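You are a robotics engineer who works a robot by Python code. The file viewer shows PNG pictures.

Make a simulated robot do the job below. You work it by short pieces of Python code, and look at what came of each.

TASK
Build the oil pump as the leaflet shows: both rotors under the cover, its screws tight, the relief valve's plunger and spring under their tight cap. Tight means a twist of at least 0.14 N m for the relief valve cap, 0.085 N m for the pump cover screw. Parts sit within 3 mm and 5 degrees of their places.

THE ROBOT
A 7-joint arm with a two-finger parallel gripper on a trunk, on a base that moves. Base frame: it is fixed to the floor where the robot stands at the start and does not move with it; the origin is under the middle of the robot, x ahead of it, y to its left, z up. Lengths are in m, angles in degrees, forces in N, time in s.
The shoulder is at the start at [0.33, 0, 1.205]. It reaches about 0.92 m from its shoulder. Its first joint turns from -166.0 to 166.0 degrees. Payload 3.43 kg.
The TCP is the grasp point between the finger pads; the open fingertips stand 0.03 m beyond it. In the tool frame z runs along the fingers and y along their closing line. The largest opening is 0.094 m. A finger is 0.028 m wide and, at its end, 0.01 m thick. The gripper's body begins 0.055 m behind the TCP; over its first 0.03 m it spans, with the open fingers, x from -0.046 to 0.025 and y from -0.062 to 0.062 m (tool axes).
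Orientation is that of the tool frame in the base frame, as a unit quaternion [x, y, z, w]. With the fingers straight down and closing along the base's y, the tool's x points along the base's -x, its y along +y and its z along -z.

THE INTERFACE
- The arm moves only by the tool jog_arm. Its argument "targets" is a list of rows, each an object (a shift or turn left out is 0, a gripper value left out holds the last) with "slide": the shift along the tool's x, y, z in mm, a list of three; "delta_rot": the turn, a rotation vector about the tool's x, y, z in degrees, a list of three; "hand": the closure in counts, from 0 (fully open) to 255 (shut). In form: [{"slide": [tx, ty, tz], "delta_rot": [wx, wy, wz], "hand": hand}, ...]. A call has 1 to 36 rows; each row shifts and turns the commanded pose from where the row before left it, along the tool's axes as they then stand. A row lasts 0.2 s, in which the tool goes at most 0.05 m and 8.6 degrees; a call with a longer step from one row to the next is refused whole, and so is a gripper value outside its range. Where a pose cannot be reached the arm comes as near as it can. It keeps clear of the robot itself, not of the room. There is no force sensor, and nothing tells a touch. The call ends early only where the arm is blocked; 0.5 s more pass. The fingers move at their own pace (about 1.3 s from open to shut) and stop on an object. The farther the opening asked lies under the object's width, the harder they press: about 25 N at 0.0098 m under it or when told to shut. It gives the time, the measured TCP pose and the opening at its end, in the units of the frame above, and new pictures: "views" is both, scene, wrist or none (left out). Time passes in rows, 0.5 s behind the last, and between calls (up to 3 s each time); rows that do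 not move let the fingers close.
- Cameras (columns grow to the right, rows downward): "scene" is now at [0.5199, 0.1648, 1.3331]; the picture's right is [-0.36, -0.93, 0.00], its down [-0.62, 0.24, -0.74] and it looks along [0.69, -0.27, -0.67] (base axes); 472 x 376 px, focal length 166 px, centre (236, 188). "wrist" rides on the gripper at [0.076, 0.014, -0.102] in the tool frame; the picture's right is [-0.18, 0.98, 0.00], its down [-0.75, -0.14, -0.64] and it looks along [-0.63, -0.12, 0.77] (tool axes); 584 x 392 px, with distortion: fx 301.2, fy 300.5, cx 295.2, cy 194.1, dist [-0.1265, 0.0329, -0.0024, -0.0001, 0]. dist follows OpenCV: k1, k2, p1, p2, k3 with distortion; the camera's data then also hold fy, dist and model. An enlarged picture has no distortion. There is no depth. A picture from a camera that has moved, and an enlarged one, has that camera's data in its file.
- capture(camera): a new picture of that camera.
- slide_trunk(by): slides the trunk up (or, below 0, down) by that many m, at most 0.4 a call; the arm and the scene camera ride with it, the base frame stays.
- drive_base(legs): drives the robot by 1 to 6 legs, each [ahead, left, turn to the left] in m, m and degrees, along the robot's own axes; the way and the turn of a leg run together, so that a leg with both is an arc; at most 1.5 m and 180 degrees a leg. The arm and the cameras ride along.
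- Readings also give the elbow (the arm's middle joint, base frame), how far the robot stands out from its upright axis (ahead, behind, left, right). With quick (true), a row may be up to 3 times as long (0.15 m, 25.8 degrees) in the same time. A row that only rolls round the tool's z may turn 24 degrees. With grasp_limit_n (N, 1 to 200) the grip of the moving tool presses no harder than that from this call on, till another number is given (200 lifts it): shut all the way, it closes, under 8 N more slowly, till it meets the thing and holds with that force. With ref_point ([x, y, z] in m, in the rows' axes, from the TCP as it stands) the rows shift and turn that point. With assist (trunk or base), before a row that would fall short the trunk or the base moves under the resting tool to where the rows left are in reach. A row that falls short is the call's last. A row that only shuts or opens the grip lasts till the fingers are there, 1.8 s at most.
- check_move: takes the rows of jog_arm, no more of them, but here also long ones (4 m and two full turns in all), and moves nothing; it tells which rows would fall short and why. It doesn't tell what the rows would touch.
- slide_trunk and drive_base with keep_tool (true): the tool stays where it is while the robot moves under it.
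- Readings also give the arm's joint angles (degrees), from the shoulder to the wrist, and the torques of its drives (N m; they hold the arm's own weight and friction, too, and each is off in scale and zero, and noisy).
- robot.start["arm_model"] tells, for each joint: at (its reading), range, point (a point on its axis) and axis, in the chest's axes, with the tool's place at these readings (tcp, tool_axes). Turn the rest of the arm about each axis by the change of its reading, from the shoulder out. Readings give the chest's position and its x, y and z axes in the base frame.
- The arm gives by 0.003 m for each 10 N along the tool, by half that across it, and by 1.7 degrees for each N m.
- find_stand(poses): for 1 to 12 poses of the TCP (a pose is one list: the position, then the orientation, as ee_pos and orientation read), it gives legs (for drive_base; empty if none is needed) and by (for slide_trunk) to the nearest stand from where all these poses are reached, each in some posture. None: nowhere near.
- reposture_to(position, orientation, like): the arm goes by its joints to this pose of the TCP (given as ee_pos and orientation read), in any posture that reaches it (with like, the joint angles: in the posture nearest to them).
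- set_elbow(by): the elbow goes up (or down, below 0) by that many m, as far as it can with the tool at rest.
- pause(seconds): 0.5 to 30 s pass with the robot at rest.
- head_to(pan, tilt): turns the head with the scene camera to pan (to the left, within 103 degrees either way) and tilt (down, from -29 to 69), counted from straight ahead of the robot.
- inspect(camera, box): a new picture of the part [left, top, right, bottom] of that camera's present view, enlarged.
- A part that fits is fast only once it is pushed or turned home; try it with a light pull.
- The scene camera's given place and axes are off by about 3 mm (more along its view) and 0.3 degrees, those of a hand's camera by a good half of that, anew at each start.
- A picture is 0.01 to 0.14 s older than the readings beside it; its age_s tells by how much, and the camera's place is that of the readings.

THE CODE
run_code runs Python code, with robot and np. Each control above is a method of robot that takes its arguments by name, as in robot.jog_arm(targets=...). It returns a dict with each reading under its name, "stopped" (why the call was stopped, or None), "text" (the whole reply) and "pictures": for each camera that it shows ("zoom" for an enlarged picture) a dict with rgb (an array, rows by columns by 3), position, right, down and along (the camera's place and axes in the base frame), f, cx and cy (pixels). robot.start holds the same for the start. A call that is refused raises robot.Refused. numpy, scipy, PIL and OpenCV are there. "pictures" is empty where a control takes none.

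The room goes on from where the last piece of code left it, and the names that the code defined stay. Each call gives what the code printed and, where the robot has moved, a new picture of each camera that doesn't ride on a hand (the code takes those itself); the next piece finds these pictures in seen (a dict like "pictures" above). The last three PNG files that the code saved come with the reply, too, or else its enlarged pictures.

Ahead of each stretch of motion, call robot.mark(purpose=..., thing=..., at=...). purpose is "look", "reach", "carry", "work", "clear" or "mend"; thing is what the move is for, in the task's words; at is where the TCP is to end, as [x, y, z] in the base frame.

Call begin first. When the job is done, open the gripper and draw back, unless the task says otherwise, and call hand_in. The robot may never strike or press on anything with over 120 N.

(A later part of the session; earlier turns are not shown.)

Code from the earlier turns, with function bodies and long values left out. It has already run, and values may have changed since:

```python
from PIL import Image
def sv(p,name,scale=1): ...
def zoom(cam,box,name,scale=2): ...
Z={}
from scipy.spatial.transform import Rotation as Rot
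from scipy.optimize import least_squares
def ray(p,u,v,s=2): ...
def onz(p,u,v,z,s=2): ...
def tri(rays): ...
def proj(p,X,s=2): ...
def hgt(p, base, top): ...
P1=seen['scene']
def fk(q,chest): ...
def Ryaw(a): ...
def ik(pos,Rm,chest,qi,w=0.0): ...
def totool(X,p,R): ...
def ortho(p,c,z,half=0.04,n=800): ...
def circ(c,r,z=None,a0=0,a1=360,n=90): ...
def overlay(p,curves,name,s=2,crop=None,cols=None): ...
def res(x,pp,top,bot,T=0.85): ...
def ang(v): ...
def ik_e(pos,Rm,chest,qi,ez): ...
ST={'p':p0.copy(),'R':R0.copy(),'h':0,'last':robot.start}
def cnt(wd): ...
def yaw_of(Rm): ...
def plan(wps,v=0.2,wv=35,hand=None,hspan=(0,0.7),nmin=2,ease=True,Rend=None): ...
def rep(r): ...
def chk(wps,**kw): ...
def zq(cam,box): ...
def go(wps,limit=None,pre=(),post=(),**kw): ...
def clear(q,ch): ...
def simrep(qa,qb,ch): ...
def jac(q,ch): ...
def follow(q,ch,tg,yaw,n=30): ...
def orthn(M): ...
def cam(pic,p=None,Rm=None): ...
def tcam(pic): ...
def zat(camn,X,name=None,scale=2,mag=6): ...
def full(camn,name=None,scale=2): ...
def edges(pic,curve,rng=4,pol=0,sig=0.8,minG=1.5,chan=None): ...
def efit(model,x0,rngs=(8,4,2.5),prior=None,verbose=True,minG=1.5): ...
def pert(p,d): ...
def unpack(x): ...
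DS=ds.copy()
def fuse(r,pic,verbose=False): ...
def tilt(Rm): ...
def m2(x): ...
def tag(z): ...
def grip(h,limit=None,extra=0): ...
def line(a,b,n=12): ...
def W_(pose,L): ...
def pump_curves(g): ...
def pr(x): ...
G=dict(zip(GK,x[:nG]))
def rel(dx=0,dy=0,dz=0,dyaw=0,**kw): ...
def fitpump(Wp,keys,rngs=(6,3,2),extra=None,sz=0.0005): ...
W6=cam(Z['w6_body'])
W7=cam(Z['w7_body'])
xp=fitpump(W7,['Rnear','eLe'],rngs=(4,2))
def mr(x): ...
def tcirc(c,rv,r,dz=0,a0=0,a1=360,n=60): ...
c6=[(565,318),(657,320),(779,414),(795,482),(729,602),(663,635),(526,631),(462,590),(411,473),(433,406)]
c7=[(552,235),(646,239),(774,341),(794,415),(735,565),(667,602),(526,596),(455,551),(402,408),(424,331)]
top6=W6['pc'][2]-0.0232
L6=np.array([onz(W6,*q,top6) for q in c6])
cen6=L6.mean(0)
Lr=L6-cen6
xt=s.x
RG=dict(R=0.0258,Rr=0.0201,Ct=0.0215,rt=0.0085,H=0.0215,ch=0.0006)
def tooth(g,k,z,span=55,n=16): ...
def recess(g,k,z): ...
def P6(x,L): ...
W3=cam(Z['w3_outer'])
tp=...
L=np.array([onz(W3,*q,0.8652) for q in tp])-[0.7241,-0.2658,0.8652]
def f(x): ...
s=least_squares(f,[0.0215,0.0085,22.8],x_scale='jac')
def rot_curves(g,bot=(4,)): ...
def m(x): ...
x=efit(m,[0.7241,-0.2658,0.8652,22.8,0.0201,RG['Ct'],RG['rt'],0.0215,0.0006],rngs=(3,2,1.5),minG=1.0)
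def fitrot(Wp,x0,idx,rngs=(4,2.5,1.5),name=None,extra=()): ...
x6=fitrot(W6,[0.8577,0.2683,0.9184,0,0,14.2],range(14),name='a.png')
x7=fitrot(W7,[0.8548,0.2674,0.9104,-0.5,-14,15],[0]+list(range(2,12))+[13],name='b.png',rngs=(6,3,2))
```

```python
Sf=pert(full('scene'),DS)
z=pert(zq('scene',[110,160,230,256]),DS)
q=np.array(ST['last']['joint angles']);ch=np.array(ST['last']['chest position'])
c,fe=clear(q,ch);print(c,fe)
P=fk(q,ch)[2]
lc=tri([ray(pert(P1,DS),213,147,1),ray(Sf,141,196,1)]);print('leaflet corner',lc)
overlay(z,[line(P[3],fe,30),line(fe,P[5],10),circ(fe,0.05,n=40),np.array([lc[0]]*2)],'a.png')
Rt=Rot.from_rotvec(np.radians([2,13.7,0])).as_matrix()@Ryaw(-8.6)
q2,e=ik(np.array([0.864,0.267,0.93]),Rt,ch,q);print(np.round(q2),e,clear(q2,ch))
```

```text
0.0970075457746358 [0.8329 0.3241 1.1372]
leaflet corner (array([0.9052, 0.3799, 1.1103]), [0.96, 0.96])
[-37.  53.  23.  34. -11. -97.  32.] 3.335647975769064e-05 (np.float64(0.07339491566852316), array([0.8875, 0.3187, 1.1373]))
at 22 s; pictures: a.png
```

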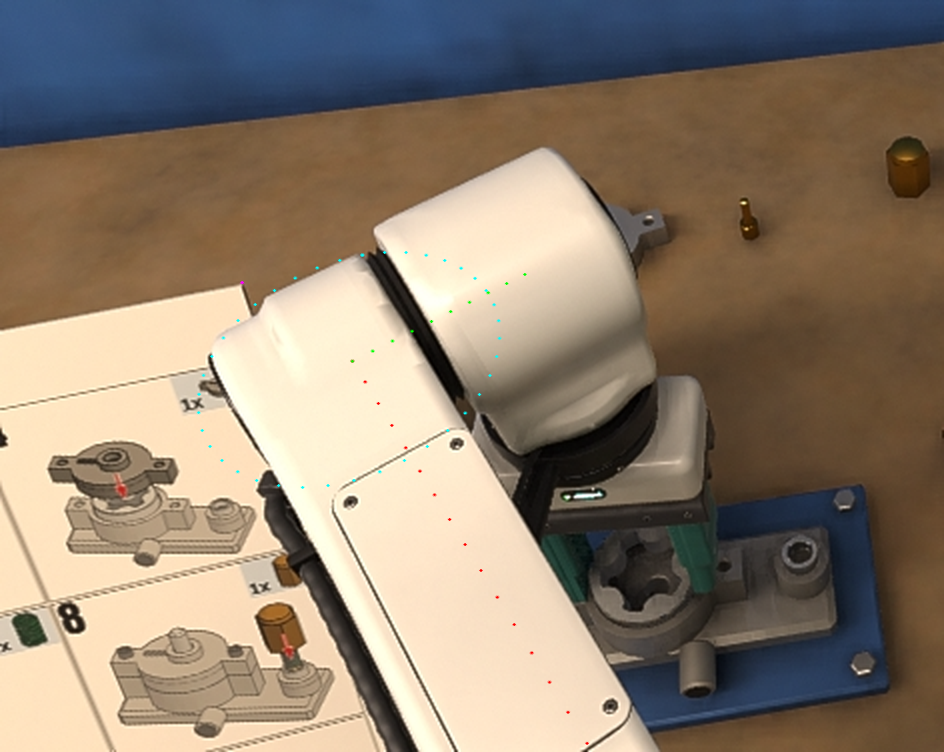

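```python
from scipy.spatial.transform import Slerp
def rows_to(poses):
    rows=[];p=ST['p'].copy();Rm=ST['R'].copy()
    for pn,Rn in poses:
        rows.append({'slide':[float(a) for a in Rm.T@(pn-p)*1000],'delta_rot':[float(a) for a in np.degrees(Rot.from_matrix(Rm.T@Rn).as_rotvec())]});p=np.array(pn);Rm=Rn
    return rows,p,Rm
def run(poses,hand=None,limit=None):
    rows,p,Rm=rows_to(poses)
    if hand is not None: rows[0]['hand']=int(hand)
    a={} if limit is None else {'grasp_limit_n':limit}
    for i in range(0,len(rows),36):
        r=robot.jog_arm(targets=rows[i:i+36],**a)
        if r['stopped']: print(r['text']);p=np.array(r['ee_pos']);Rm=Rot.from_quat(r['orientation']).as_matrix();break
    y=yaw_of(Rm);ST['yaw']=y+360*np.round((ST['yaw']-y)/360);ST['p']=p;ST['R']=Rm;rep(r);return r
def about(p,Rm,c,rv,sh=(0,0,0)):
    Q=Rot.from_rotvec(np.radians(rv)).as_matrix();return np.array(c)+Q@(p-np.array(c))+np.array(sh)*1e-3,Q@Rm
ax=Ryaw(-8.6)[:,1]
pa=np.array([0.8579,0.2667,0.9326]);Ra=ST['R'].copy();cfar=[0.8847,0.2678,0.8962]
poses=[(ST['p']*0.5+pa*0.5,Ra)]+[about(pa,Ra,cfar,ax*9.8*a,(-0.9*a*a,0,0.5+1.2*a)) for a in (0,0.1,0.3,0.55,0.8,0.95,1)]
print(robot.check_move(targets=rows_to(poses)[0])['text'],poses[-1][0])
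robot.mark(purpose="mend", thing="outer rotor", at=[float(a) for a in poses[-1][0]])
r=run(poses)
Z['w8']=zat('wrist',[0.8585,0.267,0.9],'c.png',mag=2.4);W8=cam(Z['w8']);print(W8['pc'],tilt(W8['Rc']))
Z['s8']=zat('scene',[0.8585,0.267,0.905],'a.png')
def carry6(x,pa,Ra,pb,Rb):
    Q=Rb@Ra.T;M=Q@Rot.from_rotvec(np.radians([x[3],x[4],0])).as_matrix()@Rot.from_euler('z',x[5],degrees=True).as_matrix()
    zz=M[:,2];rv=np.cross([0,0,1],zz);rv=rv/np.linalg.norm(rv)*np.arccos(zz[2]);Mz=Rot.from_rotvec(rv).as_matrix().T@M
    return np.r_[pb+Q@(x[:3]-pa),np.degrees(rv[:2]),np.degrees(np.arctan2(Mz[1,0],Mz[0,0]))]
x8=fitrot(W8,carry6(x7,W7['pc'],W7['Rc'],W8['pc'],W8['Rc']),[0]+list(range(2,12))+[13],name='b.png',rngs=(6,3,2));print('w8',x8)
xp=fitpump(W8,['Rnear','eLe','eLn'],rngs=(5,2));print(xp)
```

```text
every row is in reach [0.8635 0.2657 0.9383]
t 23.6 stop None pos [0.8635 0.2651 0.9389] err mm [-0.01 -0.62  0.65] rot err [ 0.07  0.21 -0.16] yaw -8.75 grip 0.051
  q [-39.7, 49.4, 24.7, 44.4, -13.3, -99.4, 31.8] tau [-0.71, 25.09, -3.44, 7.8, -1.39, 0.03, -0.03] elbow [0.5706, 0.1824, 1.1772] chest [0.3302, 0.0, 1.3913]
[0.8634 0.2659 0.9387] [ 1.5151  9.8158 -0.0009]
  res [(38, 0.27), (14, 0.21), (16, 0.32), (16, 0.5), (16, 0.37), (16, 0.13), (7, 0.22), (7, 0.38), (7, 0.37), (7, 0.27), (7, 0.83), (13, 0.18)]
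w8 [ 0.856   0.2673  0.9187  2.4123 -3.5659 16.5578]
  res [(40, 0.1), (12, 0.01), (12, 0.0)]
[ 0.8583  0.2673  0.8956 -4.1028]
at 24 s; pictures: scene, c.png, a.png, b.png
```

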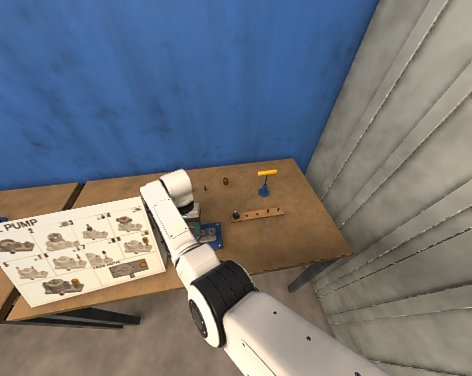

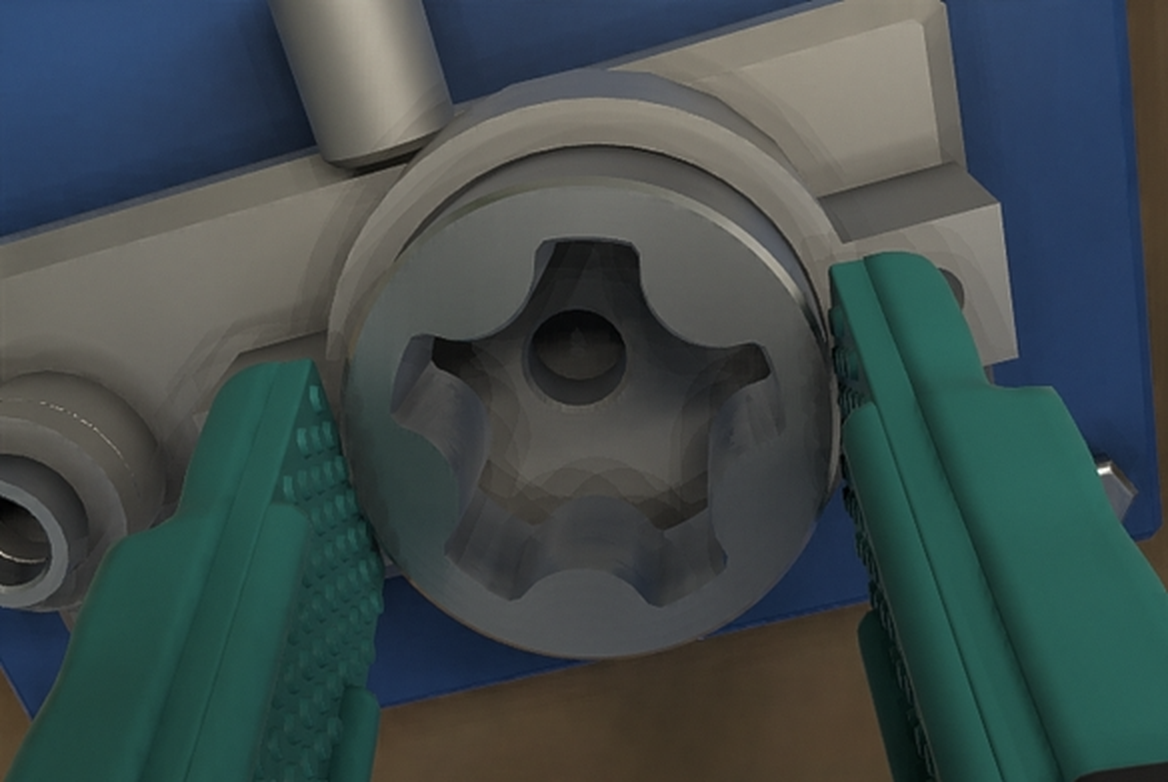

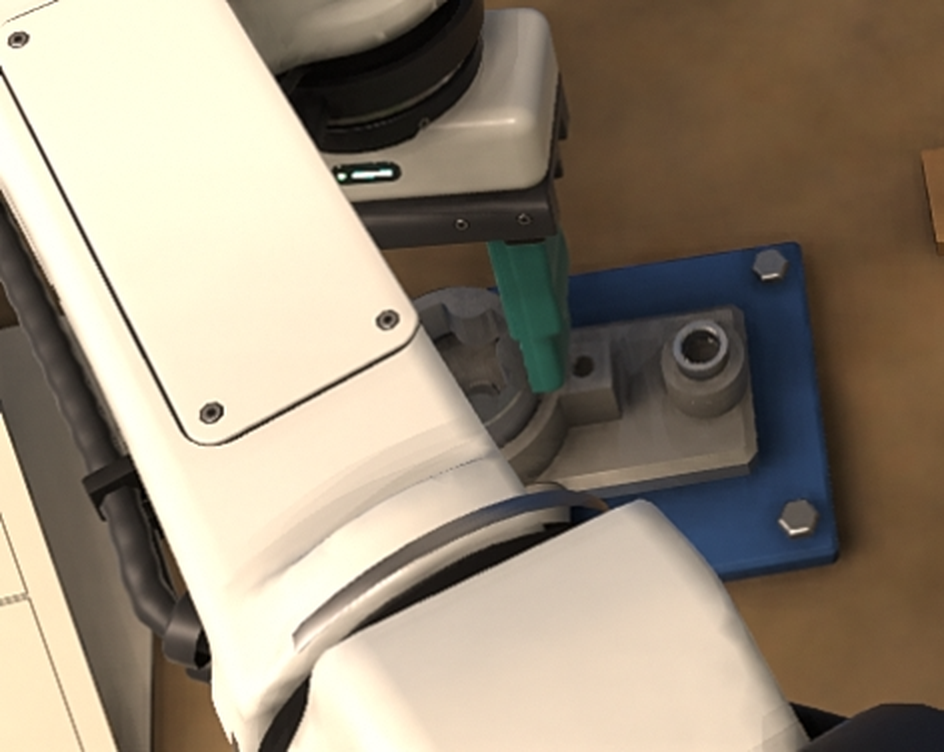

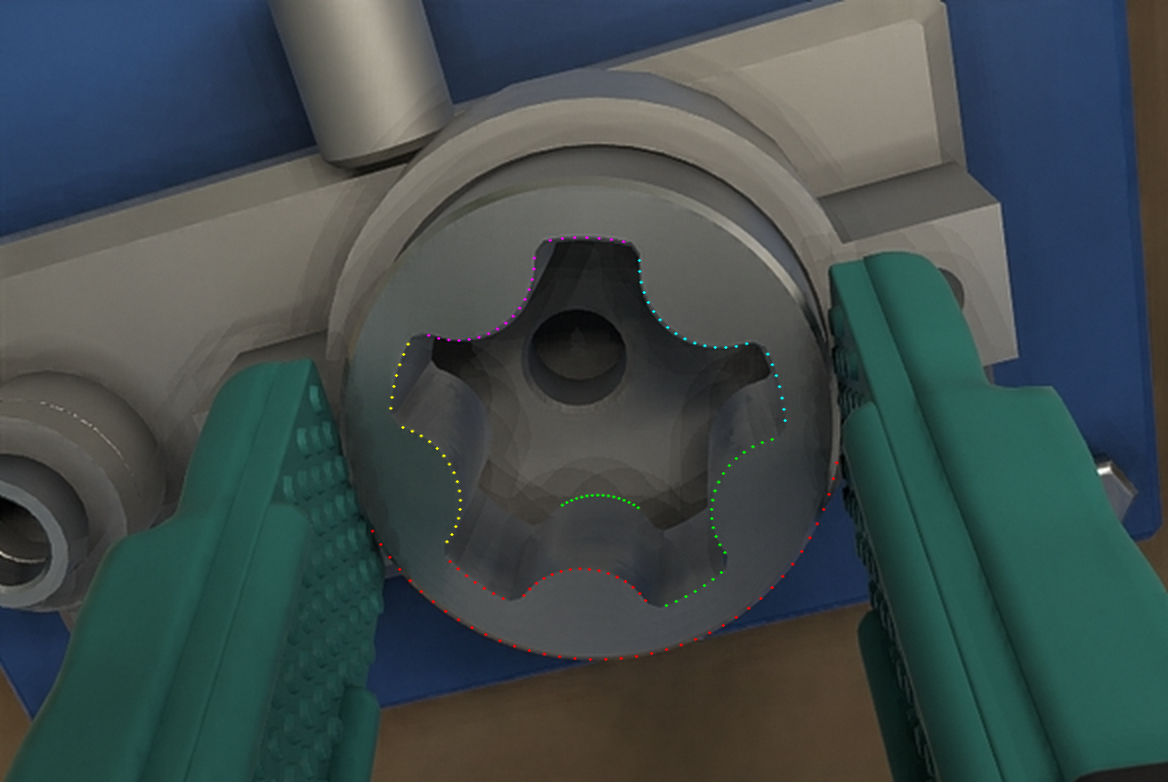

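```python
rv=-np.array([x8[3],x8[4],0]);low=np.array([0.8578,0.2670,0.8955])+0.026*np.array([-0.83,-0.56,0])-[0,0,0.0032]
pa=ST['p']+np.array([0.1,-1.2,-1.2])*1e-3;Ra=ST['R'].copy()
poses=[(ST['p']+np.array([0.1,-1.0,-0.3])*1e-3,Ra),(pa,Ra)]+[about(pa,Ra,low,rv*a,(0,0,-0.5*a)) for a in (0.15,0.35,0.55,0.75,0.9,1)]
print(robot.check_move(targets=rows_to(poses)[0])['text'],poses[-1][0])
robot.mark(purpose="mend", thing="outer rotor", at=[float(a) for a in poses[-1][0]])
r=run(poses)
Z['w9']=zat('wrist',[0.8585,0.267,0.9],'c.png',mag=2.4);W9=cam(Z['w9']);print(W9['pc'],tilt(W9['Rc']))
x9=fitrot(W9,carry6(x8,W8['pc'],W8['Rc'],W9['pc'],W9['Rc']),[0]+list(range(2,12))+[13],name='b.png',rngs=(6,3,2));print('w9',x9,carry6(x8,W8['pc'],W8['Rc'],W9['pc'],W9['Rc']))
xp=fitpump(W9,['Rnear','eLe','eLn'],rngs=(5,2));print(xp)
```

```text
every row is in reach [0.8663 0.2664 0.9342]
t 25.7 stop None pos [0.8683 0.2662 0.9337] err mm [ 1.98 -0.15 -0.51] rot err [ 0.3  -0.07 -0.19] yaw -9.31 grip 0.051
  q [-36.5, 54.5, 22.0, 32.1, -12.9, -97.0, 33.9] tau [-0.24, 24.49, -2.57, 8.19, -1.71, -0.61, 0.06] elbow [0.5984, 0.1797, 1.2059] chest [0.3304, 0.0002, 1.3913]
[0.8676 0.2669 0.934 ] [-0.5866 13.1167  0.3026]
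  res [(39, 0.21), (13, 0.25), (16, 0.46), (14, 0.44), (14, 0.48), (16, 0.29), (7, 0.73), (5, 0.08), (7, 0.18), (7, 0.24), (7, 1.08), (15, 0.26)]
w9 [ 0.859   0.2675  0.9146  0.2858 -0.2878 16.6069] [ 0.859   0.2675  0.9144  0.2473 -0.2654 16.5655]
  res [(40, 0.11), (12, 0.03), (12, 0.02)]
[ 0.8593  0.2677  0.8955 -4.1474]
at 26 s; pictures: scene, c.png, b.png
```

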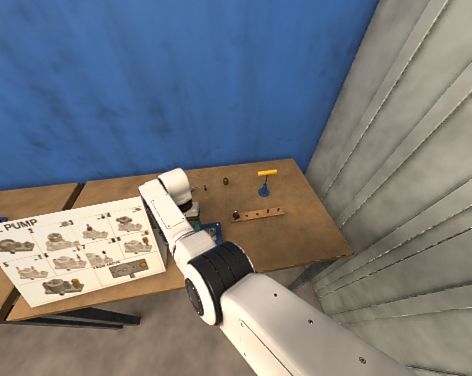

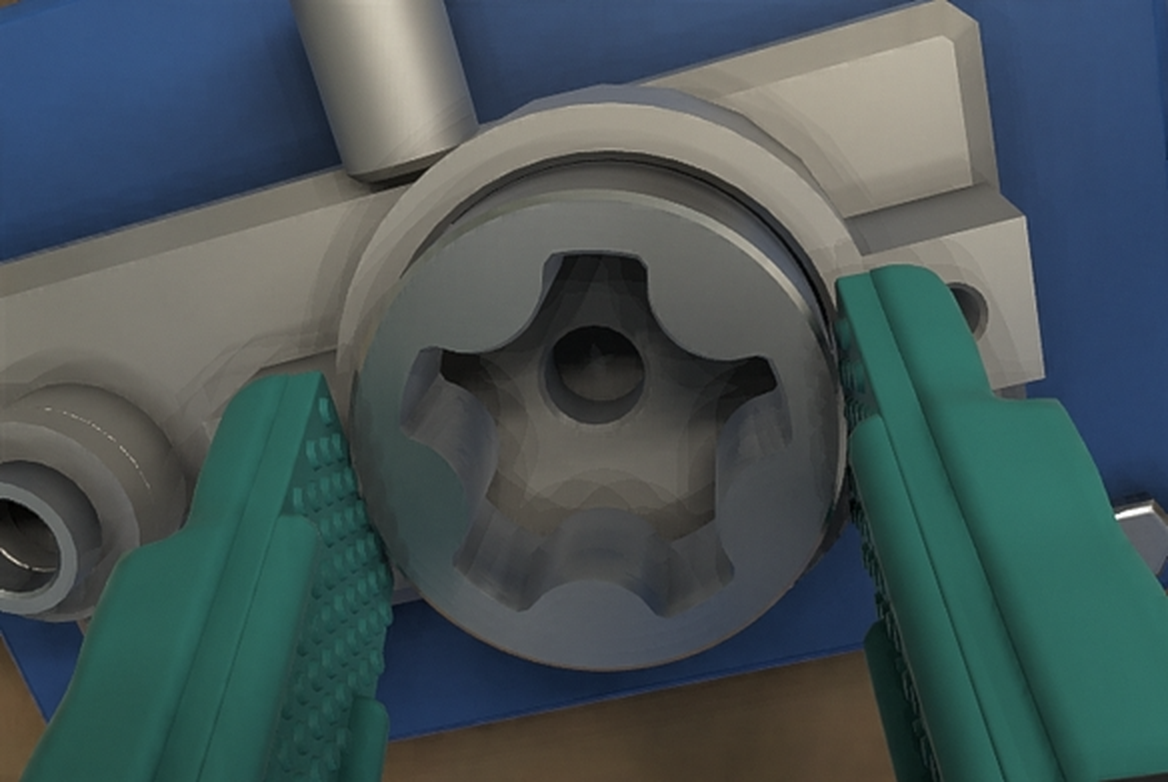

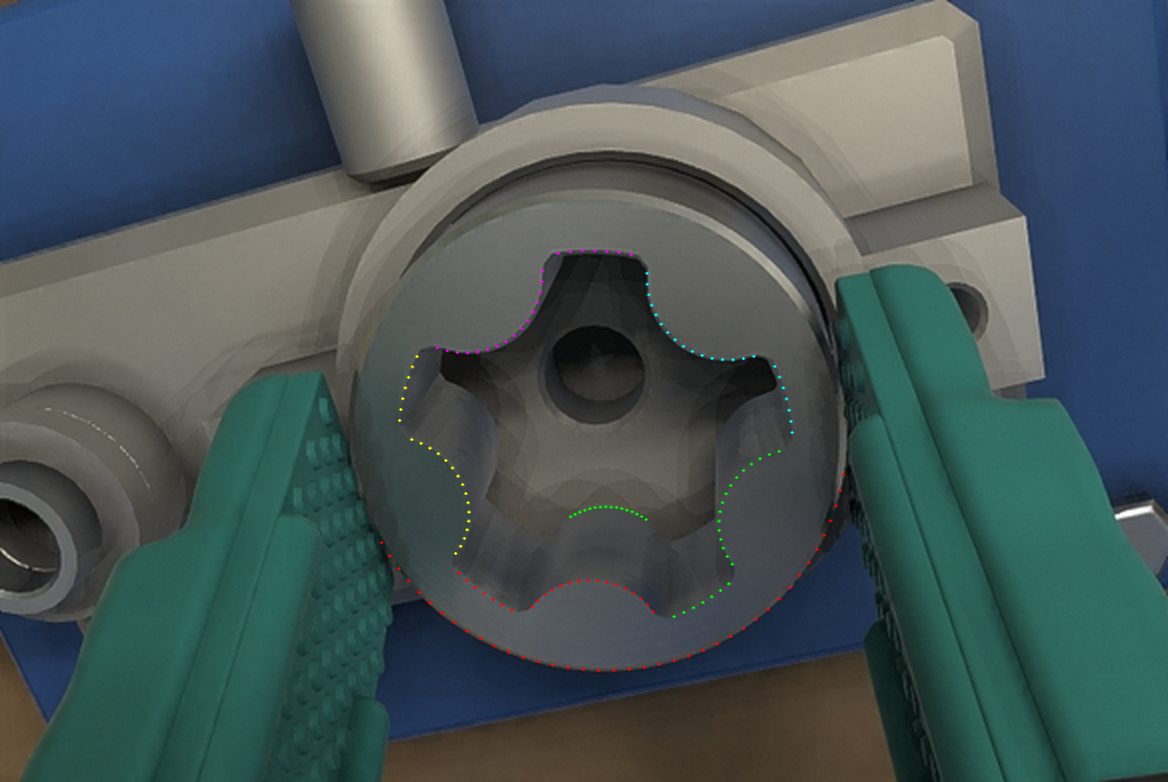

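```python
robot.mark(purpose="carry", thing="outer rotor", at=[0.8663,0.2664,0.9292])
p=ST['p'].copy();r=run([(p-[0,0,d*1e-3],ST['R']) for d in (0.8,2,3.4,4.5,5.0)])
Z['w10']=zat('wrist',[0.8585,0.267,0.9],mag=2.4);W10=cam(Z['w10']);print(W10['pc'],tilt(W10['Rc']))
x10=fitrot(W10,carry6(x9,W9['pc'],W9['Rc'],W10['pc'],W10['Rc']),[0]+list(range(2,12))+[13],rngs=(6,3,2));print('w10',x10)
if np.hypot(x10[3],x10[4])<1.5 and x10[2]<0.9115:
    robot.mark(purpose="clear", thing="outer rotor", at=[0.8663,0.2664,0.9292])
    r=grip(cnt(0.062))
    Z['w11']=zat('wrist',[0.8585,0.267,0.9],'c.png',mag=2.4);W11=cam(Z['w11']);print(W11['pc'],tilt(W11['Rc']))
    x11=fitrot(W11,np.r_[x10[:2],0.9062,0,0,x10[5]],[0]+list(range(2,12))+[13],name='b.png',rngs=(8,4,2));print('w11',x11)
    xp=fitpump(W11,['Rnear','eLe','eLn'],rngs=(5,2));print(xp)
```

```text
t 26.9 stop None pos [0.8661 0.2669 0.93  ] err mm [-0.22  0.55  0.79] rot err [ 0.06 -0.17 -0.16] yaw -9.34 grip 0.051
  q [-36.3, 54.7, 21.7, 31.0, -12.8, -96.1, 34.2] tau [-0.63, 24.58, -2.56, 6.75, -1.24, -0.53, 0.11] elbow [0.5969, 0.18, 1.2067] chest [0.3304, -0.0001, 1.3913]
[0.8669 0.2673 0.9304] [-0.7075 13.0749  0.3144]
  res [(39, 0.29), (15, 0.31), (16, 0.37), (15, 0.61), (14, 0.3), (16, 0.31), (7, 0.32), (5, 1.71), (7, 0.62), (7, 0.22), (7, 1.19), (15, 0.21)]
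w10 [ 0.8584  0.2679  0.9108  0.0876 -0.2149 16.5406]
t 27.7 stop None pos [0.8661 0.267  0.9297] err mm [-0.22  0.65  0.49] rot err [ 0.09 -0.18  0.07] yaw -9.09 grip 0.0625
  q [-36.3, 54.7, 21.7, 30.8, -12.8, -96.0, 34.2] tau [-0.38, 25.32, -2.25, 6.97, -1.16, 0.04, 0.11] elbow [0.6008, 0.1814, 1.2093] chest [0.3302, 0.0, 1.3914]
[0.8666 0.2675 0.9299] [-0.7329 13.0929  0.3154]
  res [(40, 0.38), (14, 0.3), (16, 0.27), (16, 0.3), (16, 0.4), (16, 0.12), (7, 0.07), (5, 1.64), (7, 0.61), (7, 0.35), (7, 0.71), (16, 0.17)]
w11 [ 0.8586  0.2678  0.9059  0.3262  0.0873 16.8321]
  res [(40, 0.09), (11, 0.17), (10, 0.02)]
[ 0.8588  0.2678  0.8955 -4.0062]
at 28 s; pictures: scene, c.png, b.png
```

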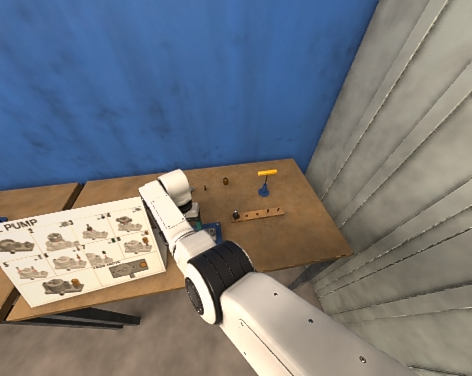

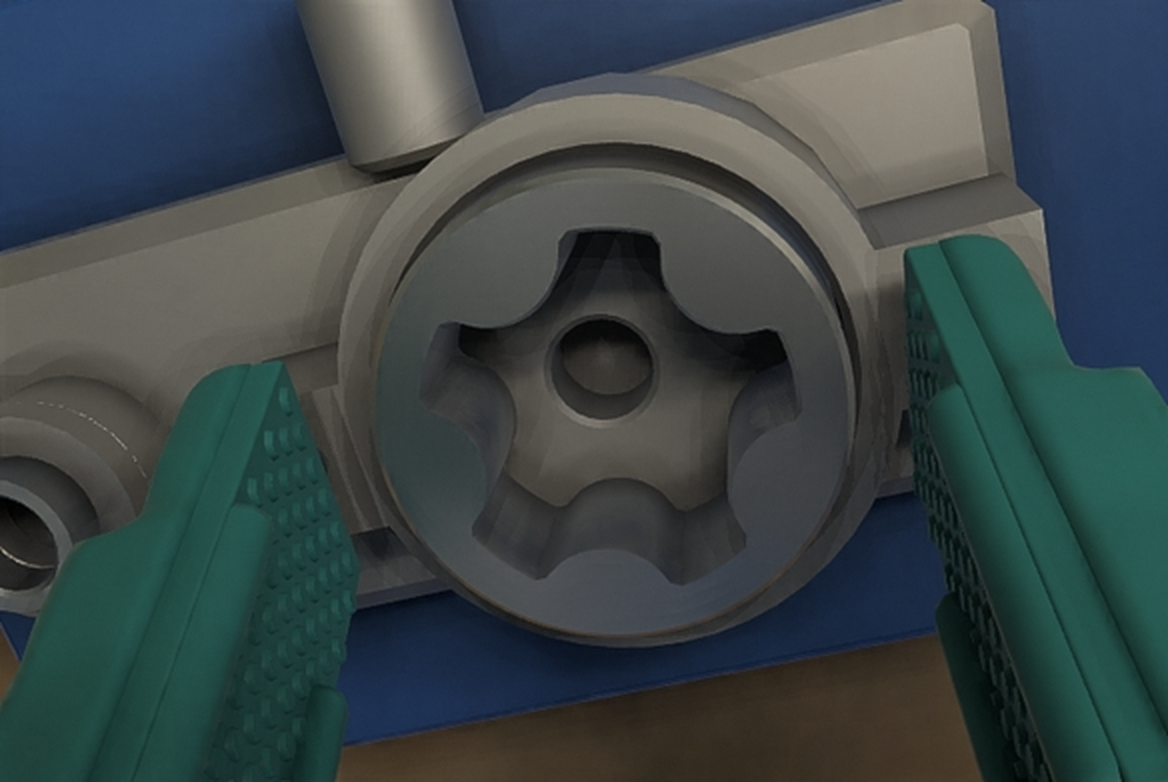

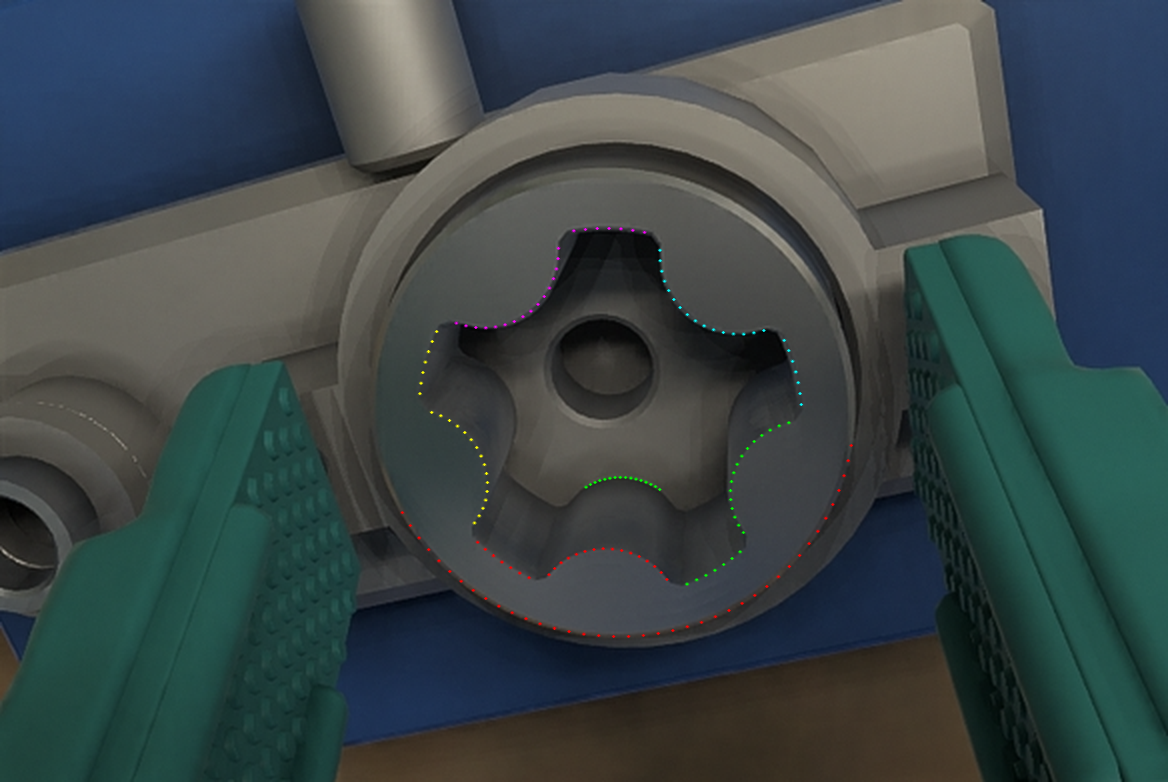

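```python
PUMP=np.array([0.8584,0.2676,0.8955,-4.03])
def m(x): return [(W11,W_(xp,circ([x[0],x[1],-0.012],x[2],n=40))),(W11,W_(xp,circ([x[0],x[1],-0.012-(x[2]-x[3])],x[3],n=40)))]
x=efit(m,[0,-0.0028,0.0068,0.0058],rngs=(3,2,1.5),minG=0.8);print('shaft hole',x*1000)
overlay(W11,[a[1] for a in m(x)],'a.png',crop=(400,200,850,560))
ims=[ortho(pert(Z[k],DS),[0.915,0.073],0.8755,half=0.03,n=380) for k in ('s1_inner','s3_rack')]+[ortho(cam(Z['w5']),[0.915,0.073],0.8755,half=0.03,n=380)]
Image.fromarray(np.clip(np.hstack(ims)*2.0,0,255).astype('u1')).save('b.png')
```

```text
res [(40, 0.02), (40, 0.01)]
shaft hole [-0.195  -2.6494  6.1844  6.186 ]
at 28 s; pictures: a.png, b.png
```

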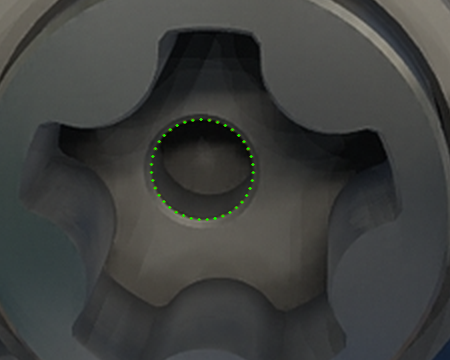

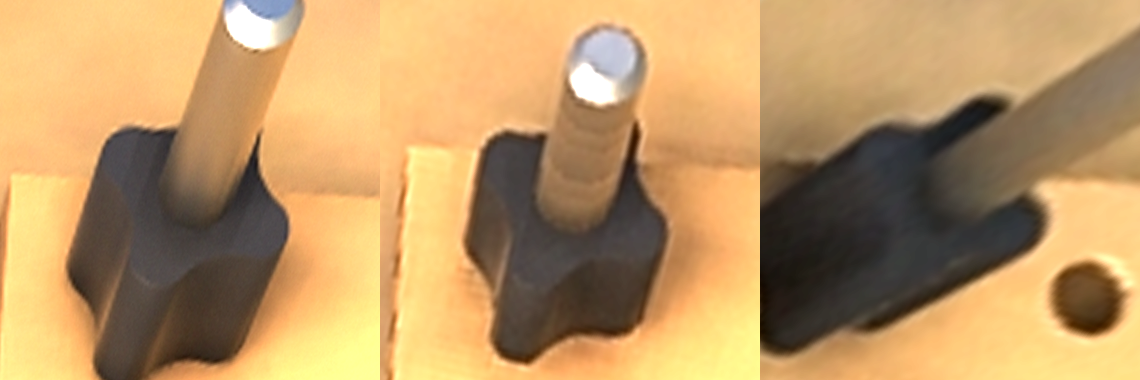

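```python
G['e']=0.00265
robot.mark(purpose="reach", thing="inner rotor", at=[0.915,0.073,0.912])
r=go([(0.865,0.263,0.955,-8),(0.885,0.18,0.972,0),(0.915,0.073,0.957,10)],v=0.15,hand=cnt(0.034),hspan=(0.3,1))
Z['w12']=zat('wrist',[0.915,0.073,0.882],'a.png',mag=4);W12=cam(Z['w12']);print(W12['pc'],tilt(W12['Rc']))
Z['s12']=zat('scene',[0.8585,0.25,0.9],'b.png')
```

```text
t 30.1 stop None pos [0.9135 0.0727 0.9574] err mm [-1.5 -0.3  0.4] rot err [-0.1  -0.12 -0.02] yaw 9.98 grip 0.0341
  q [-25.2, 41.2, 23.0, 62.6, -15.3, -101.0, -5.4] tau [-0.84, 22.71, -3.37, 8.1, -1.36, 0.3, 0.07] elbow [0.5817, 0.0992, 1.1341] chest [0.3299, 0.0, 1.3906]
[0.9139 0.0732 0.957 ] [-0.0677 -0.0916 -0.0001]
at 30 s; pictures: scene, a.png, b.png
```

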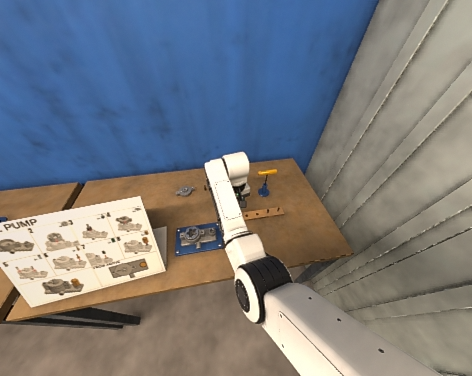

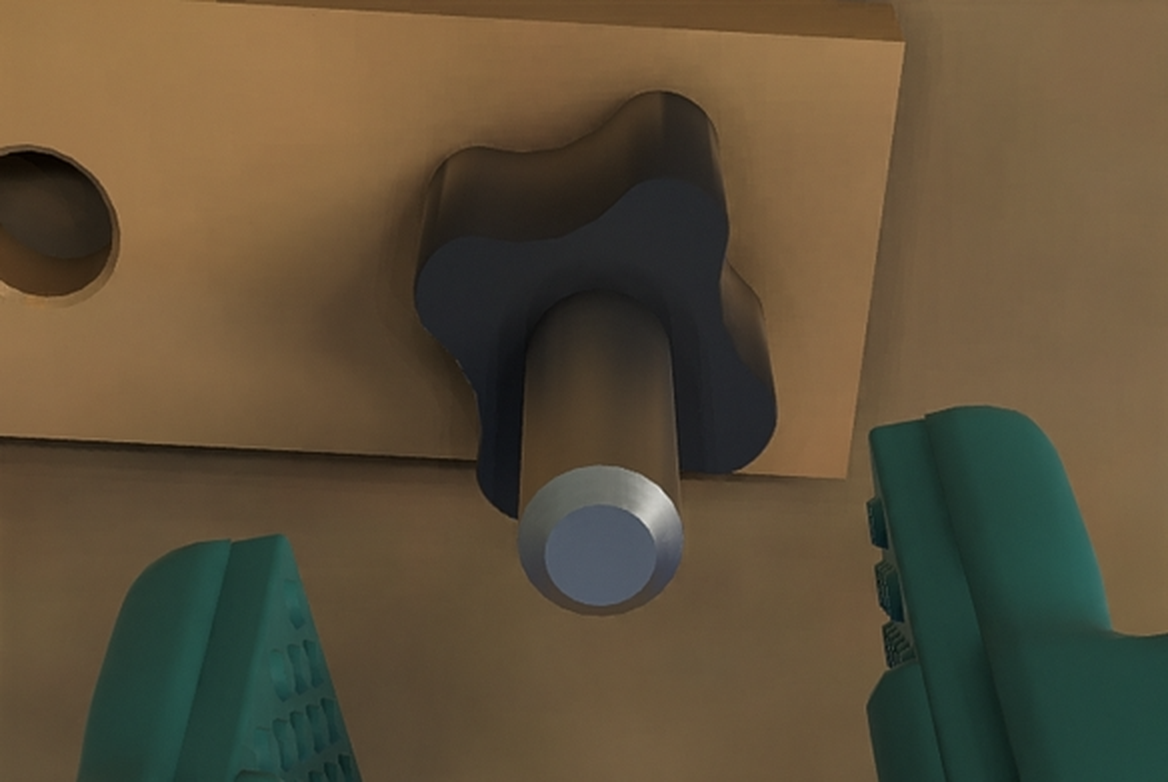

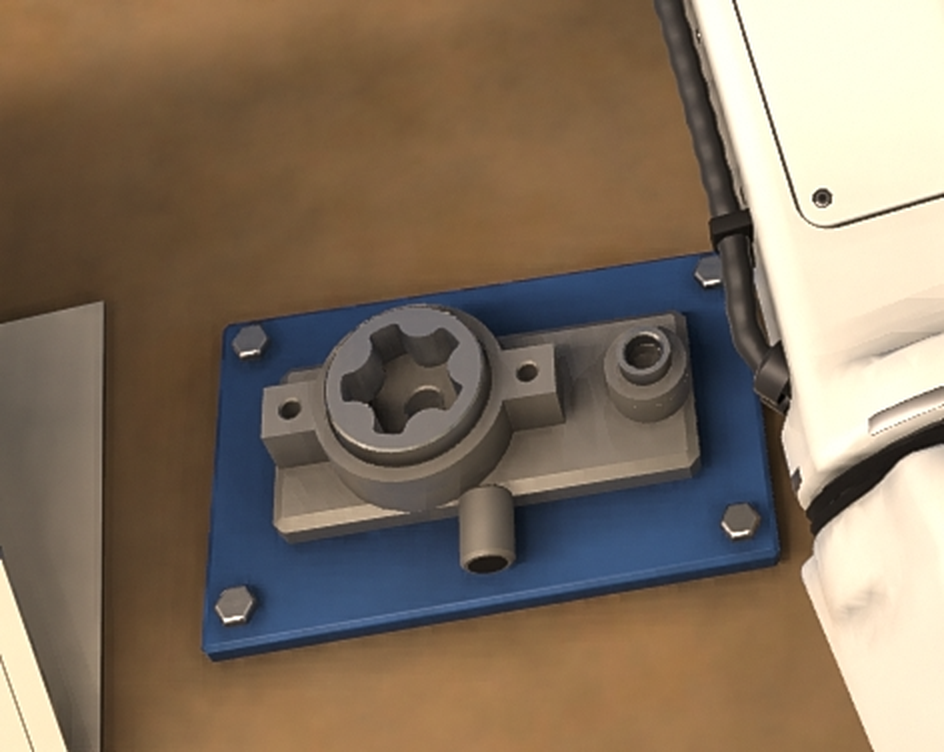

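```python
def troch(g,z,a0=0,a1=360,n=90):
    t=np.radians(np.linspace(a0,a1,n));c=g['Ct']*np.exp(1j*t)+g['e']*np.exp(5j*t);d=g['Ct']*np.exp(1j*t)+5*g['e']*np.exp(5j*t)
    p=c-g['ro']*d/np.abs(d);return np.stack([p.real,p.imag,np.full(n,z)],1)
IG=dict(Ct=RG['Ct'],e=0.00265,ro=RG['rt']+0.0004,H=0.022,L=0.032,rs=0.006,cs=0.002)
def inn_curves(g):
    return [troch(g,0,-15,110,50),troch(g,0,110,255,50),circ([0,0,g['L']],g['rs'],n=40),circ([0,0,g['L']+g['cs']],g['rs']-g['cs'],n=30),troch(g,-g['H'],88,188,30),circ([0,0,0],g['rs'],a0=60,a1=175,n=16)]
print(onz(W12,598,360,0.877),onz(W12,600,540,0.908),onz(W12,600,555,0.910))
for q in [(672,180),(420,275),(765,450)]:
    d=onz(W12,*q,0.877)-onz(W12,598,360,0.877);print(np.degrees(np.arctan2(d[1],d[0])),np.hypot(*d[:2]))
c=onz(W12,598,360,0.877)
def m(x):
    g=dict(IG,ro=x[3],e=x[4],H=x[5],L=x[6],rs=x[7],cs=x[8]);return [(W12,P6(np.r_[x[:2],0.877,0,0,x[2]],c)) for c in inn_curves(g)]
x=efit(m,[c[0],c[1],64,IG['ro'],IG['e'],0.022,0.032,0.006,0.002],rngs=(10,5,3,2),minG=0.6);print(x*1000)
overlay(W12,[a[1] for a in m(x)],'a.png')
```

```text
[0.9137 0.0722 0.877 ] [0.9139 0.0723 0.908 ] [0.9141 0.0723 0.91  ]
157.6435240792018 0.01573000145807564
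-117.30016263222922 0.015956078358634912
59.84267143952882 0.016174805314698608
  res [(44, 0.61), (48, 0.41), (39, 0.12), (30, 0.1), (30, 0.38), (16, 0.38)]
[  913.715     72.3048 61041.0585     8.9715     2.6789    21.1113    31.8107     5.9413     1.9942]
at 30 s; pictures: a.png
```

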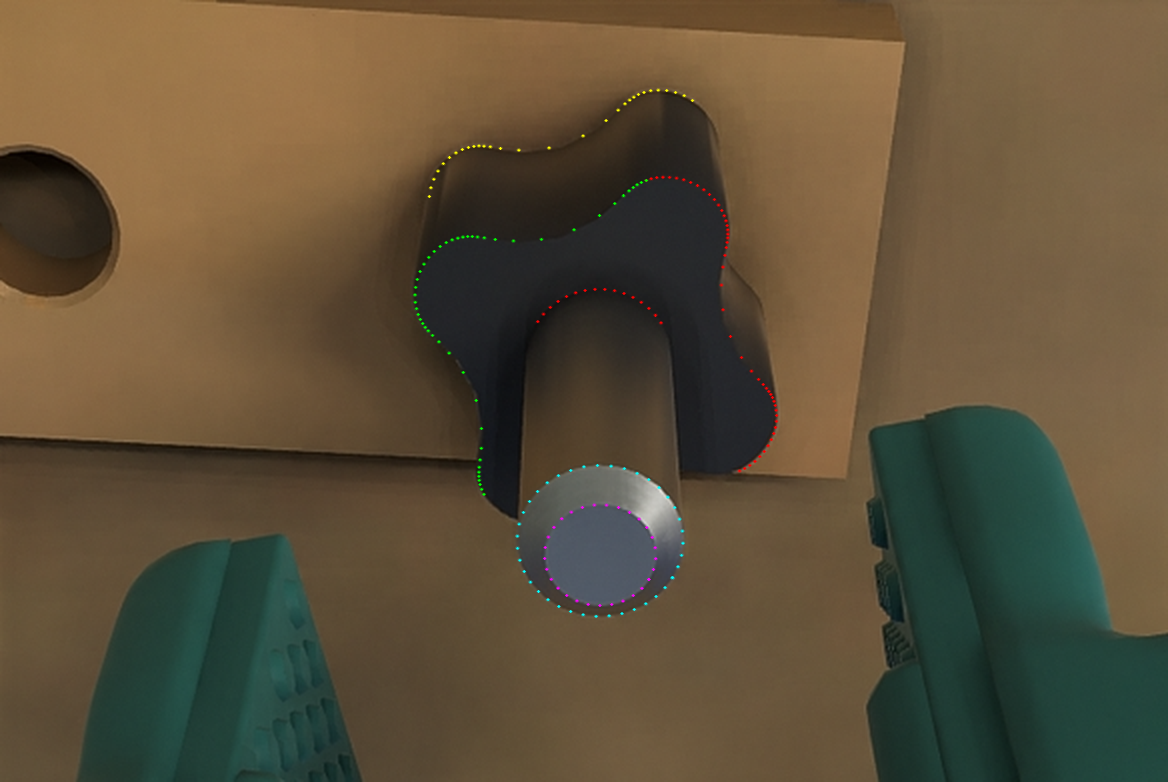

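```python
IG.update(ro=x[3],e=x[4],H=x[5],L=x[6],rs=x[7],cs=x[8])
robot.mark(purpose="reach", thing="inner rotor", at=[0.914,0.0723,0.9105])
r=go([(0.9142,0.0723,0.9105,10)],v=0.06,hand=cnt(0.026),hspan=(0,1))
Z['w13']=zat('wrist',[0.914,0.0723,0.882],'a.png',mag=3);W13=cam(Z['w13']);print(W13['pc'],tilt(W13['Rc']))
def m(x):
    cu=inn_curves(IG);cu2=[troch(IG,0,75,200,50),cu[2],cu[3],cu[4]]
    return [(W13,P6(np.r_[x[:3],0,0,x[3]],c)) for c in cu2]
x=efit(m,[0.9137,0.0723,0.877,61],rngs=(14,7,3,2),minG=0.6);print(x,'rel',(x[:3]-W13['pc'])*1000)
overlay(W13,[a[1] for a in m(x)],'a.png')
```

```text
t 31.6 stop None pos [0.9133 0.0722 0.9118] err mm [-0.9 -0.1  1.3] rot err [-0.1  -0.12 -0.02] yaw 9.98 grip 0.026
  q [-23.9, 40.3, 22.1, 55.7, -14.2, -93.7, -4.2] tau [-0.7, 22.13, -2.98, 8.18, -1.26, 0.33, 0.1] elbow [0.5774, 0.0959, 1.127] chest [0.3299, -0.0001, 1.3906]
[0.9136 0.0729 0.911 ] [-0.1029 -0.0676 -0.    ]
  res [(42, 0.56), (38, 0.13), (24, 0.17), (28, 0.23)]
[ 0.9135  0.0728  0.8772 61.0835] rel [ -0.0881  -0.0916 -33.8702]
at 32 s; pictures: scene, a.png
```

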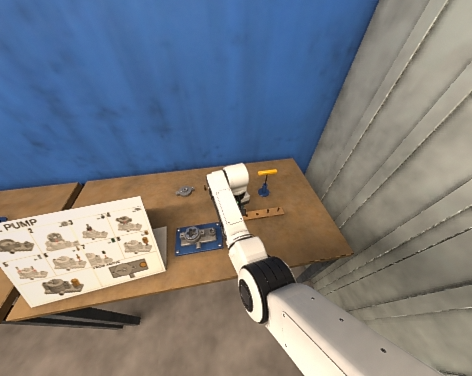

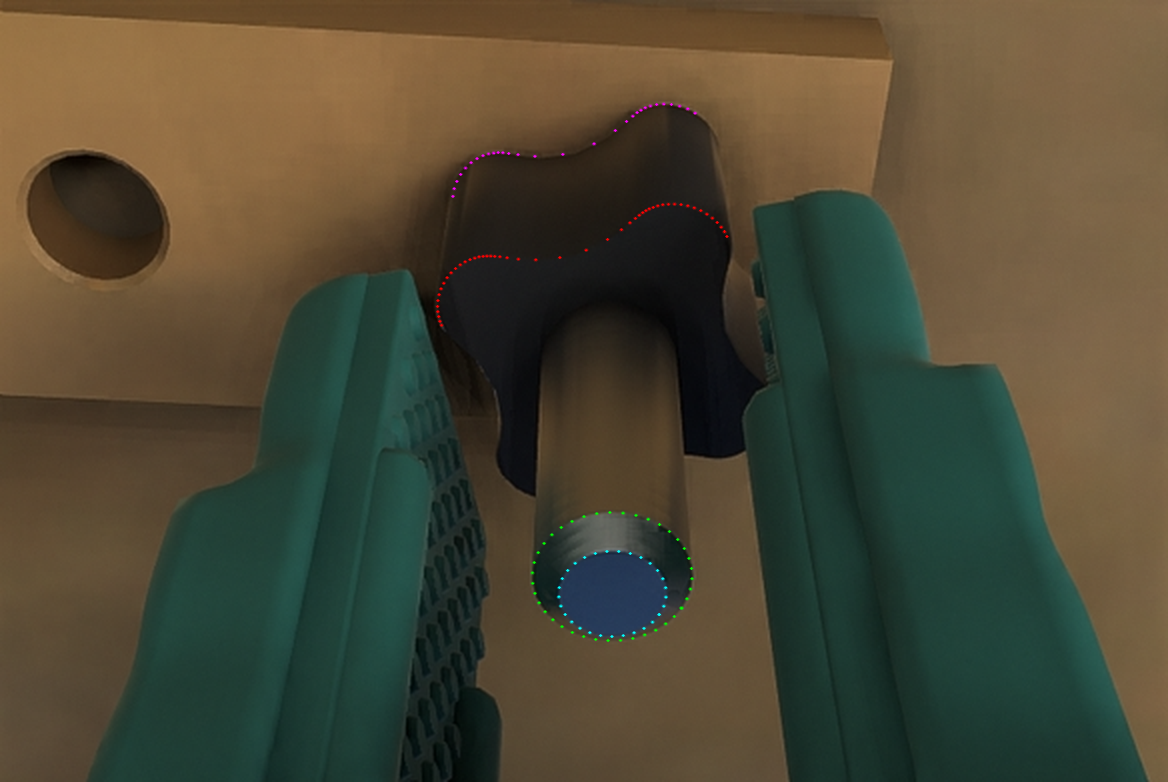

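```python
r=grip(255)
robot.mark(purpose="carry", thing="inner rotor", at=[0.8582,0.265,0.94])
p=ST['p']
r=go([(p[0],p[1],0.93,10),(0.905,0.10,0.97,7),(0.868,0.235,0.985,-4),(0.858,0.265,0.978,-6.5),(0.858,0.265,0.965,-6.5)],v=0.12)
Z['w14']=zat('wrist',[0.8584,0.2676,0.91],'c.png',mag=2.8);W14=cam(Z['w14']);print(W14['pc'],tilt(W14['Rc']))
def fitinn(Wp,x0,rngs=(6,3,2),bottom=True):
    cu=inn_curves(IG);cu2=[troch(IG,0,80,200,50),cu[2],cu[3]]+([troch(IG,-IG['H'],100,195,40)] if bottom else [])
    x=efit(lambda x:[(Wp,P6(x,c)) for c in cu2],x0,rngs=rngs,minG=0.6);return x,[P6(x,c) for c in cu2]
xi,cs=fitinn(W14,np.r_[W14['pc']+[0,0,-0.0339],0,0,44.5]);print(xi,'rel',(xi[:3]-W14['pc'])*1000)
xp=fitpump(W14,['Rnear','eLe','eLn','eRn','hL'],rngs=(5,2));print(xp)
overlay(W14,cs+[W_(xp,pump_curves(G)[k]) for k in ['Rnear','eLe','eLn','eRn','hL']],'b.png')
Z['s14']=zat('scene',[0.8585,0.267,0.915],'a.png')
```

```text
t 32.6 stop None pos [0.9134 0.0722 0.9116] err mm [-0.8 -0.1  1.1] rot err [-0.1  -0.12 -0.02] yaw 9.98 grip 0.0116
  q [-23.9, 40.3, 22.1, 55.6, -14.2, -93.6, -4.2] tau [-0.6, 22.46, -2.87, 8.13, -1.22, 0.22, 0.02] elbow [0.5774, 0.0959, 1.127] chest [0.3299, -0.0001, 1.3906]
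t 35.8 stop None pos [0.8594 0.2646 0.9646] err mm [ 1.4 -0.4 -0.4] rot err [-0.12 -0.11  0.19] yaw -6.31 grip 0.0116
  q [-45.5, 42.6, 25.2, 61.9, -17.2, -101.1, 29.2] tau [-1.66, 22.47, -3.28, 8.24, -1.33, 0.17, 0.04] elbow [0.5347, 0.1844, 1.1443] chest [0.3309, 0.0006, 1.3918]
[0.8599 0.2652 0.9648] [-0.04   -0.0806 -0.    ]
  res [(34, 0.42), (26, 0.74), (26, 0.34), (36, 0.19)]
[ 0.86    0.2653  0.9307 -0.1773  0.144  44.8202] rel [  0.1302   0.1    -34.1432]
  res [(40, 0.1), (12, 0.11), (12, 0.18), (12, 0.03), (17, 0.63)]
[ 0.8581  0.2677  0.8955 -4.0174]
at 36 s; pictures: scene, c.png, b.png, a.png
```

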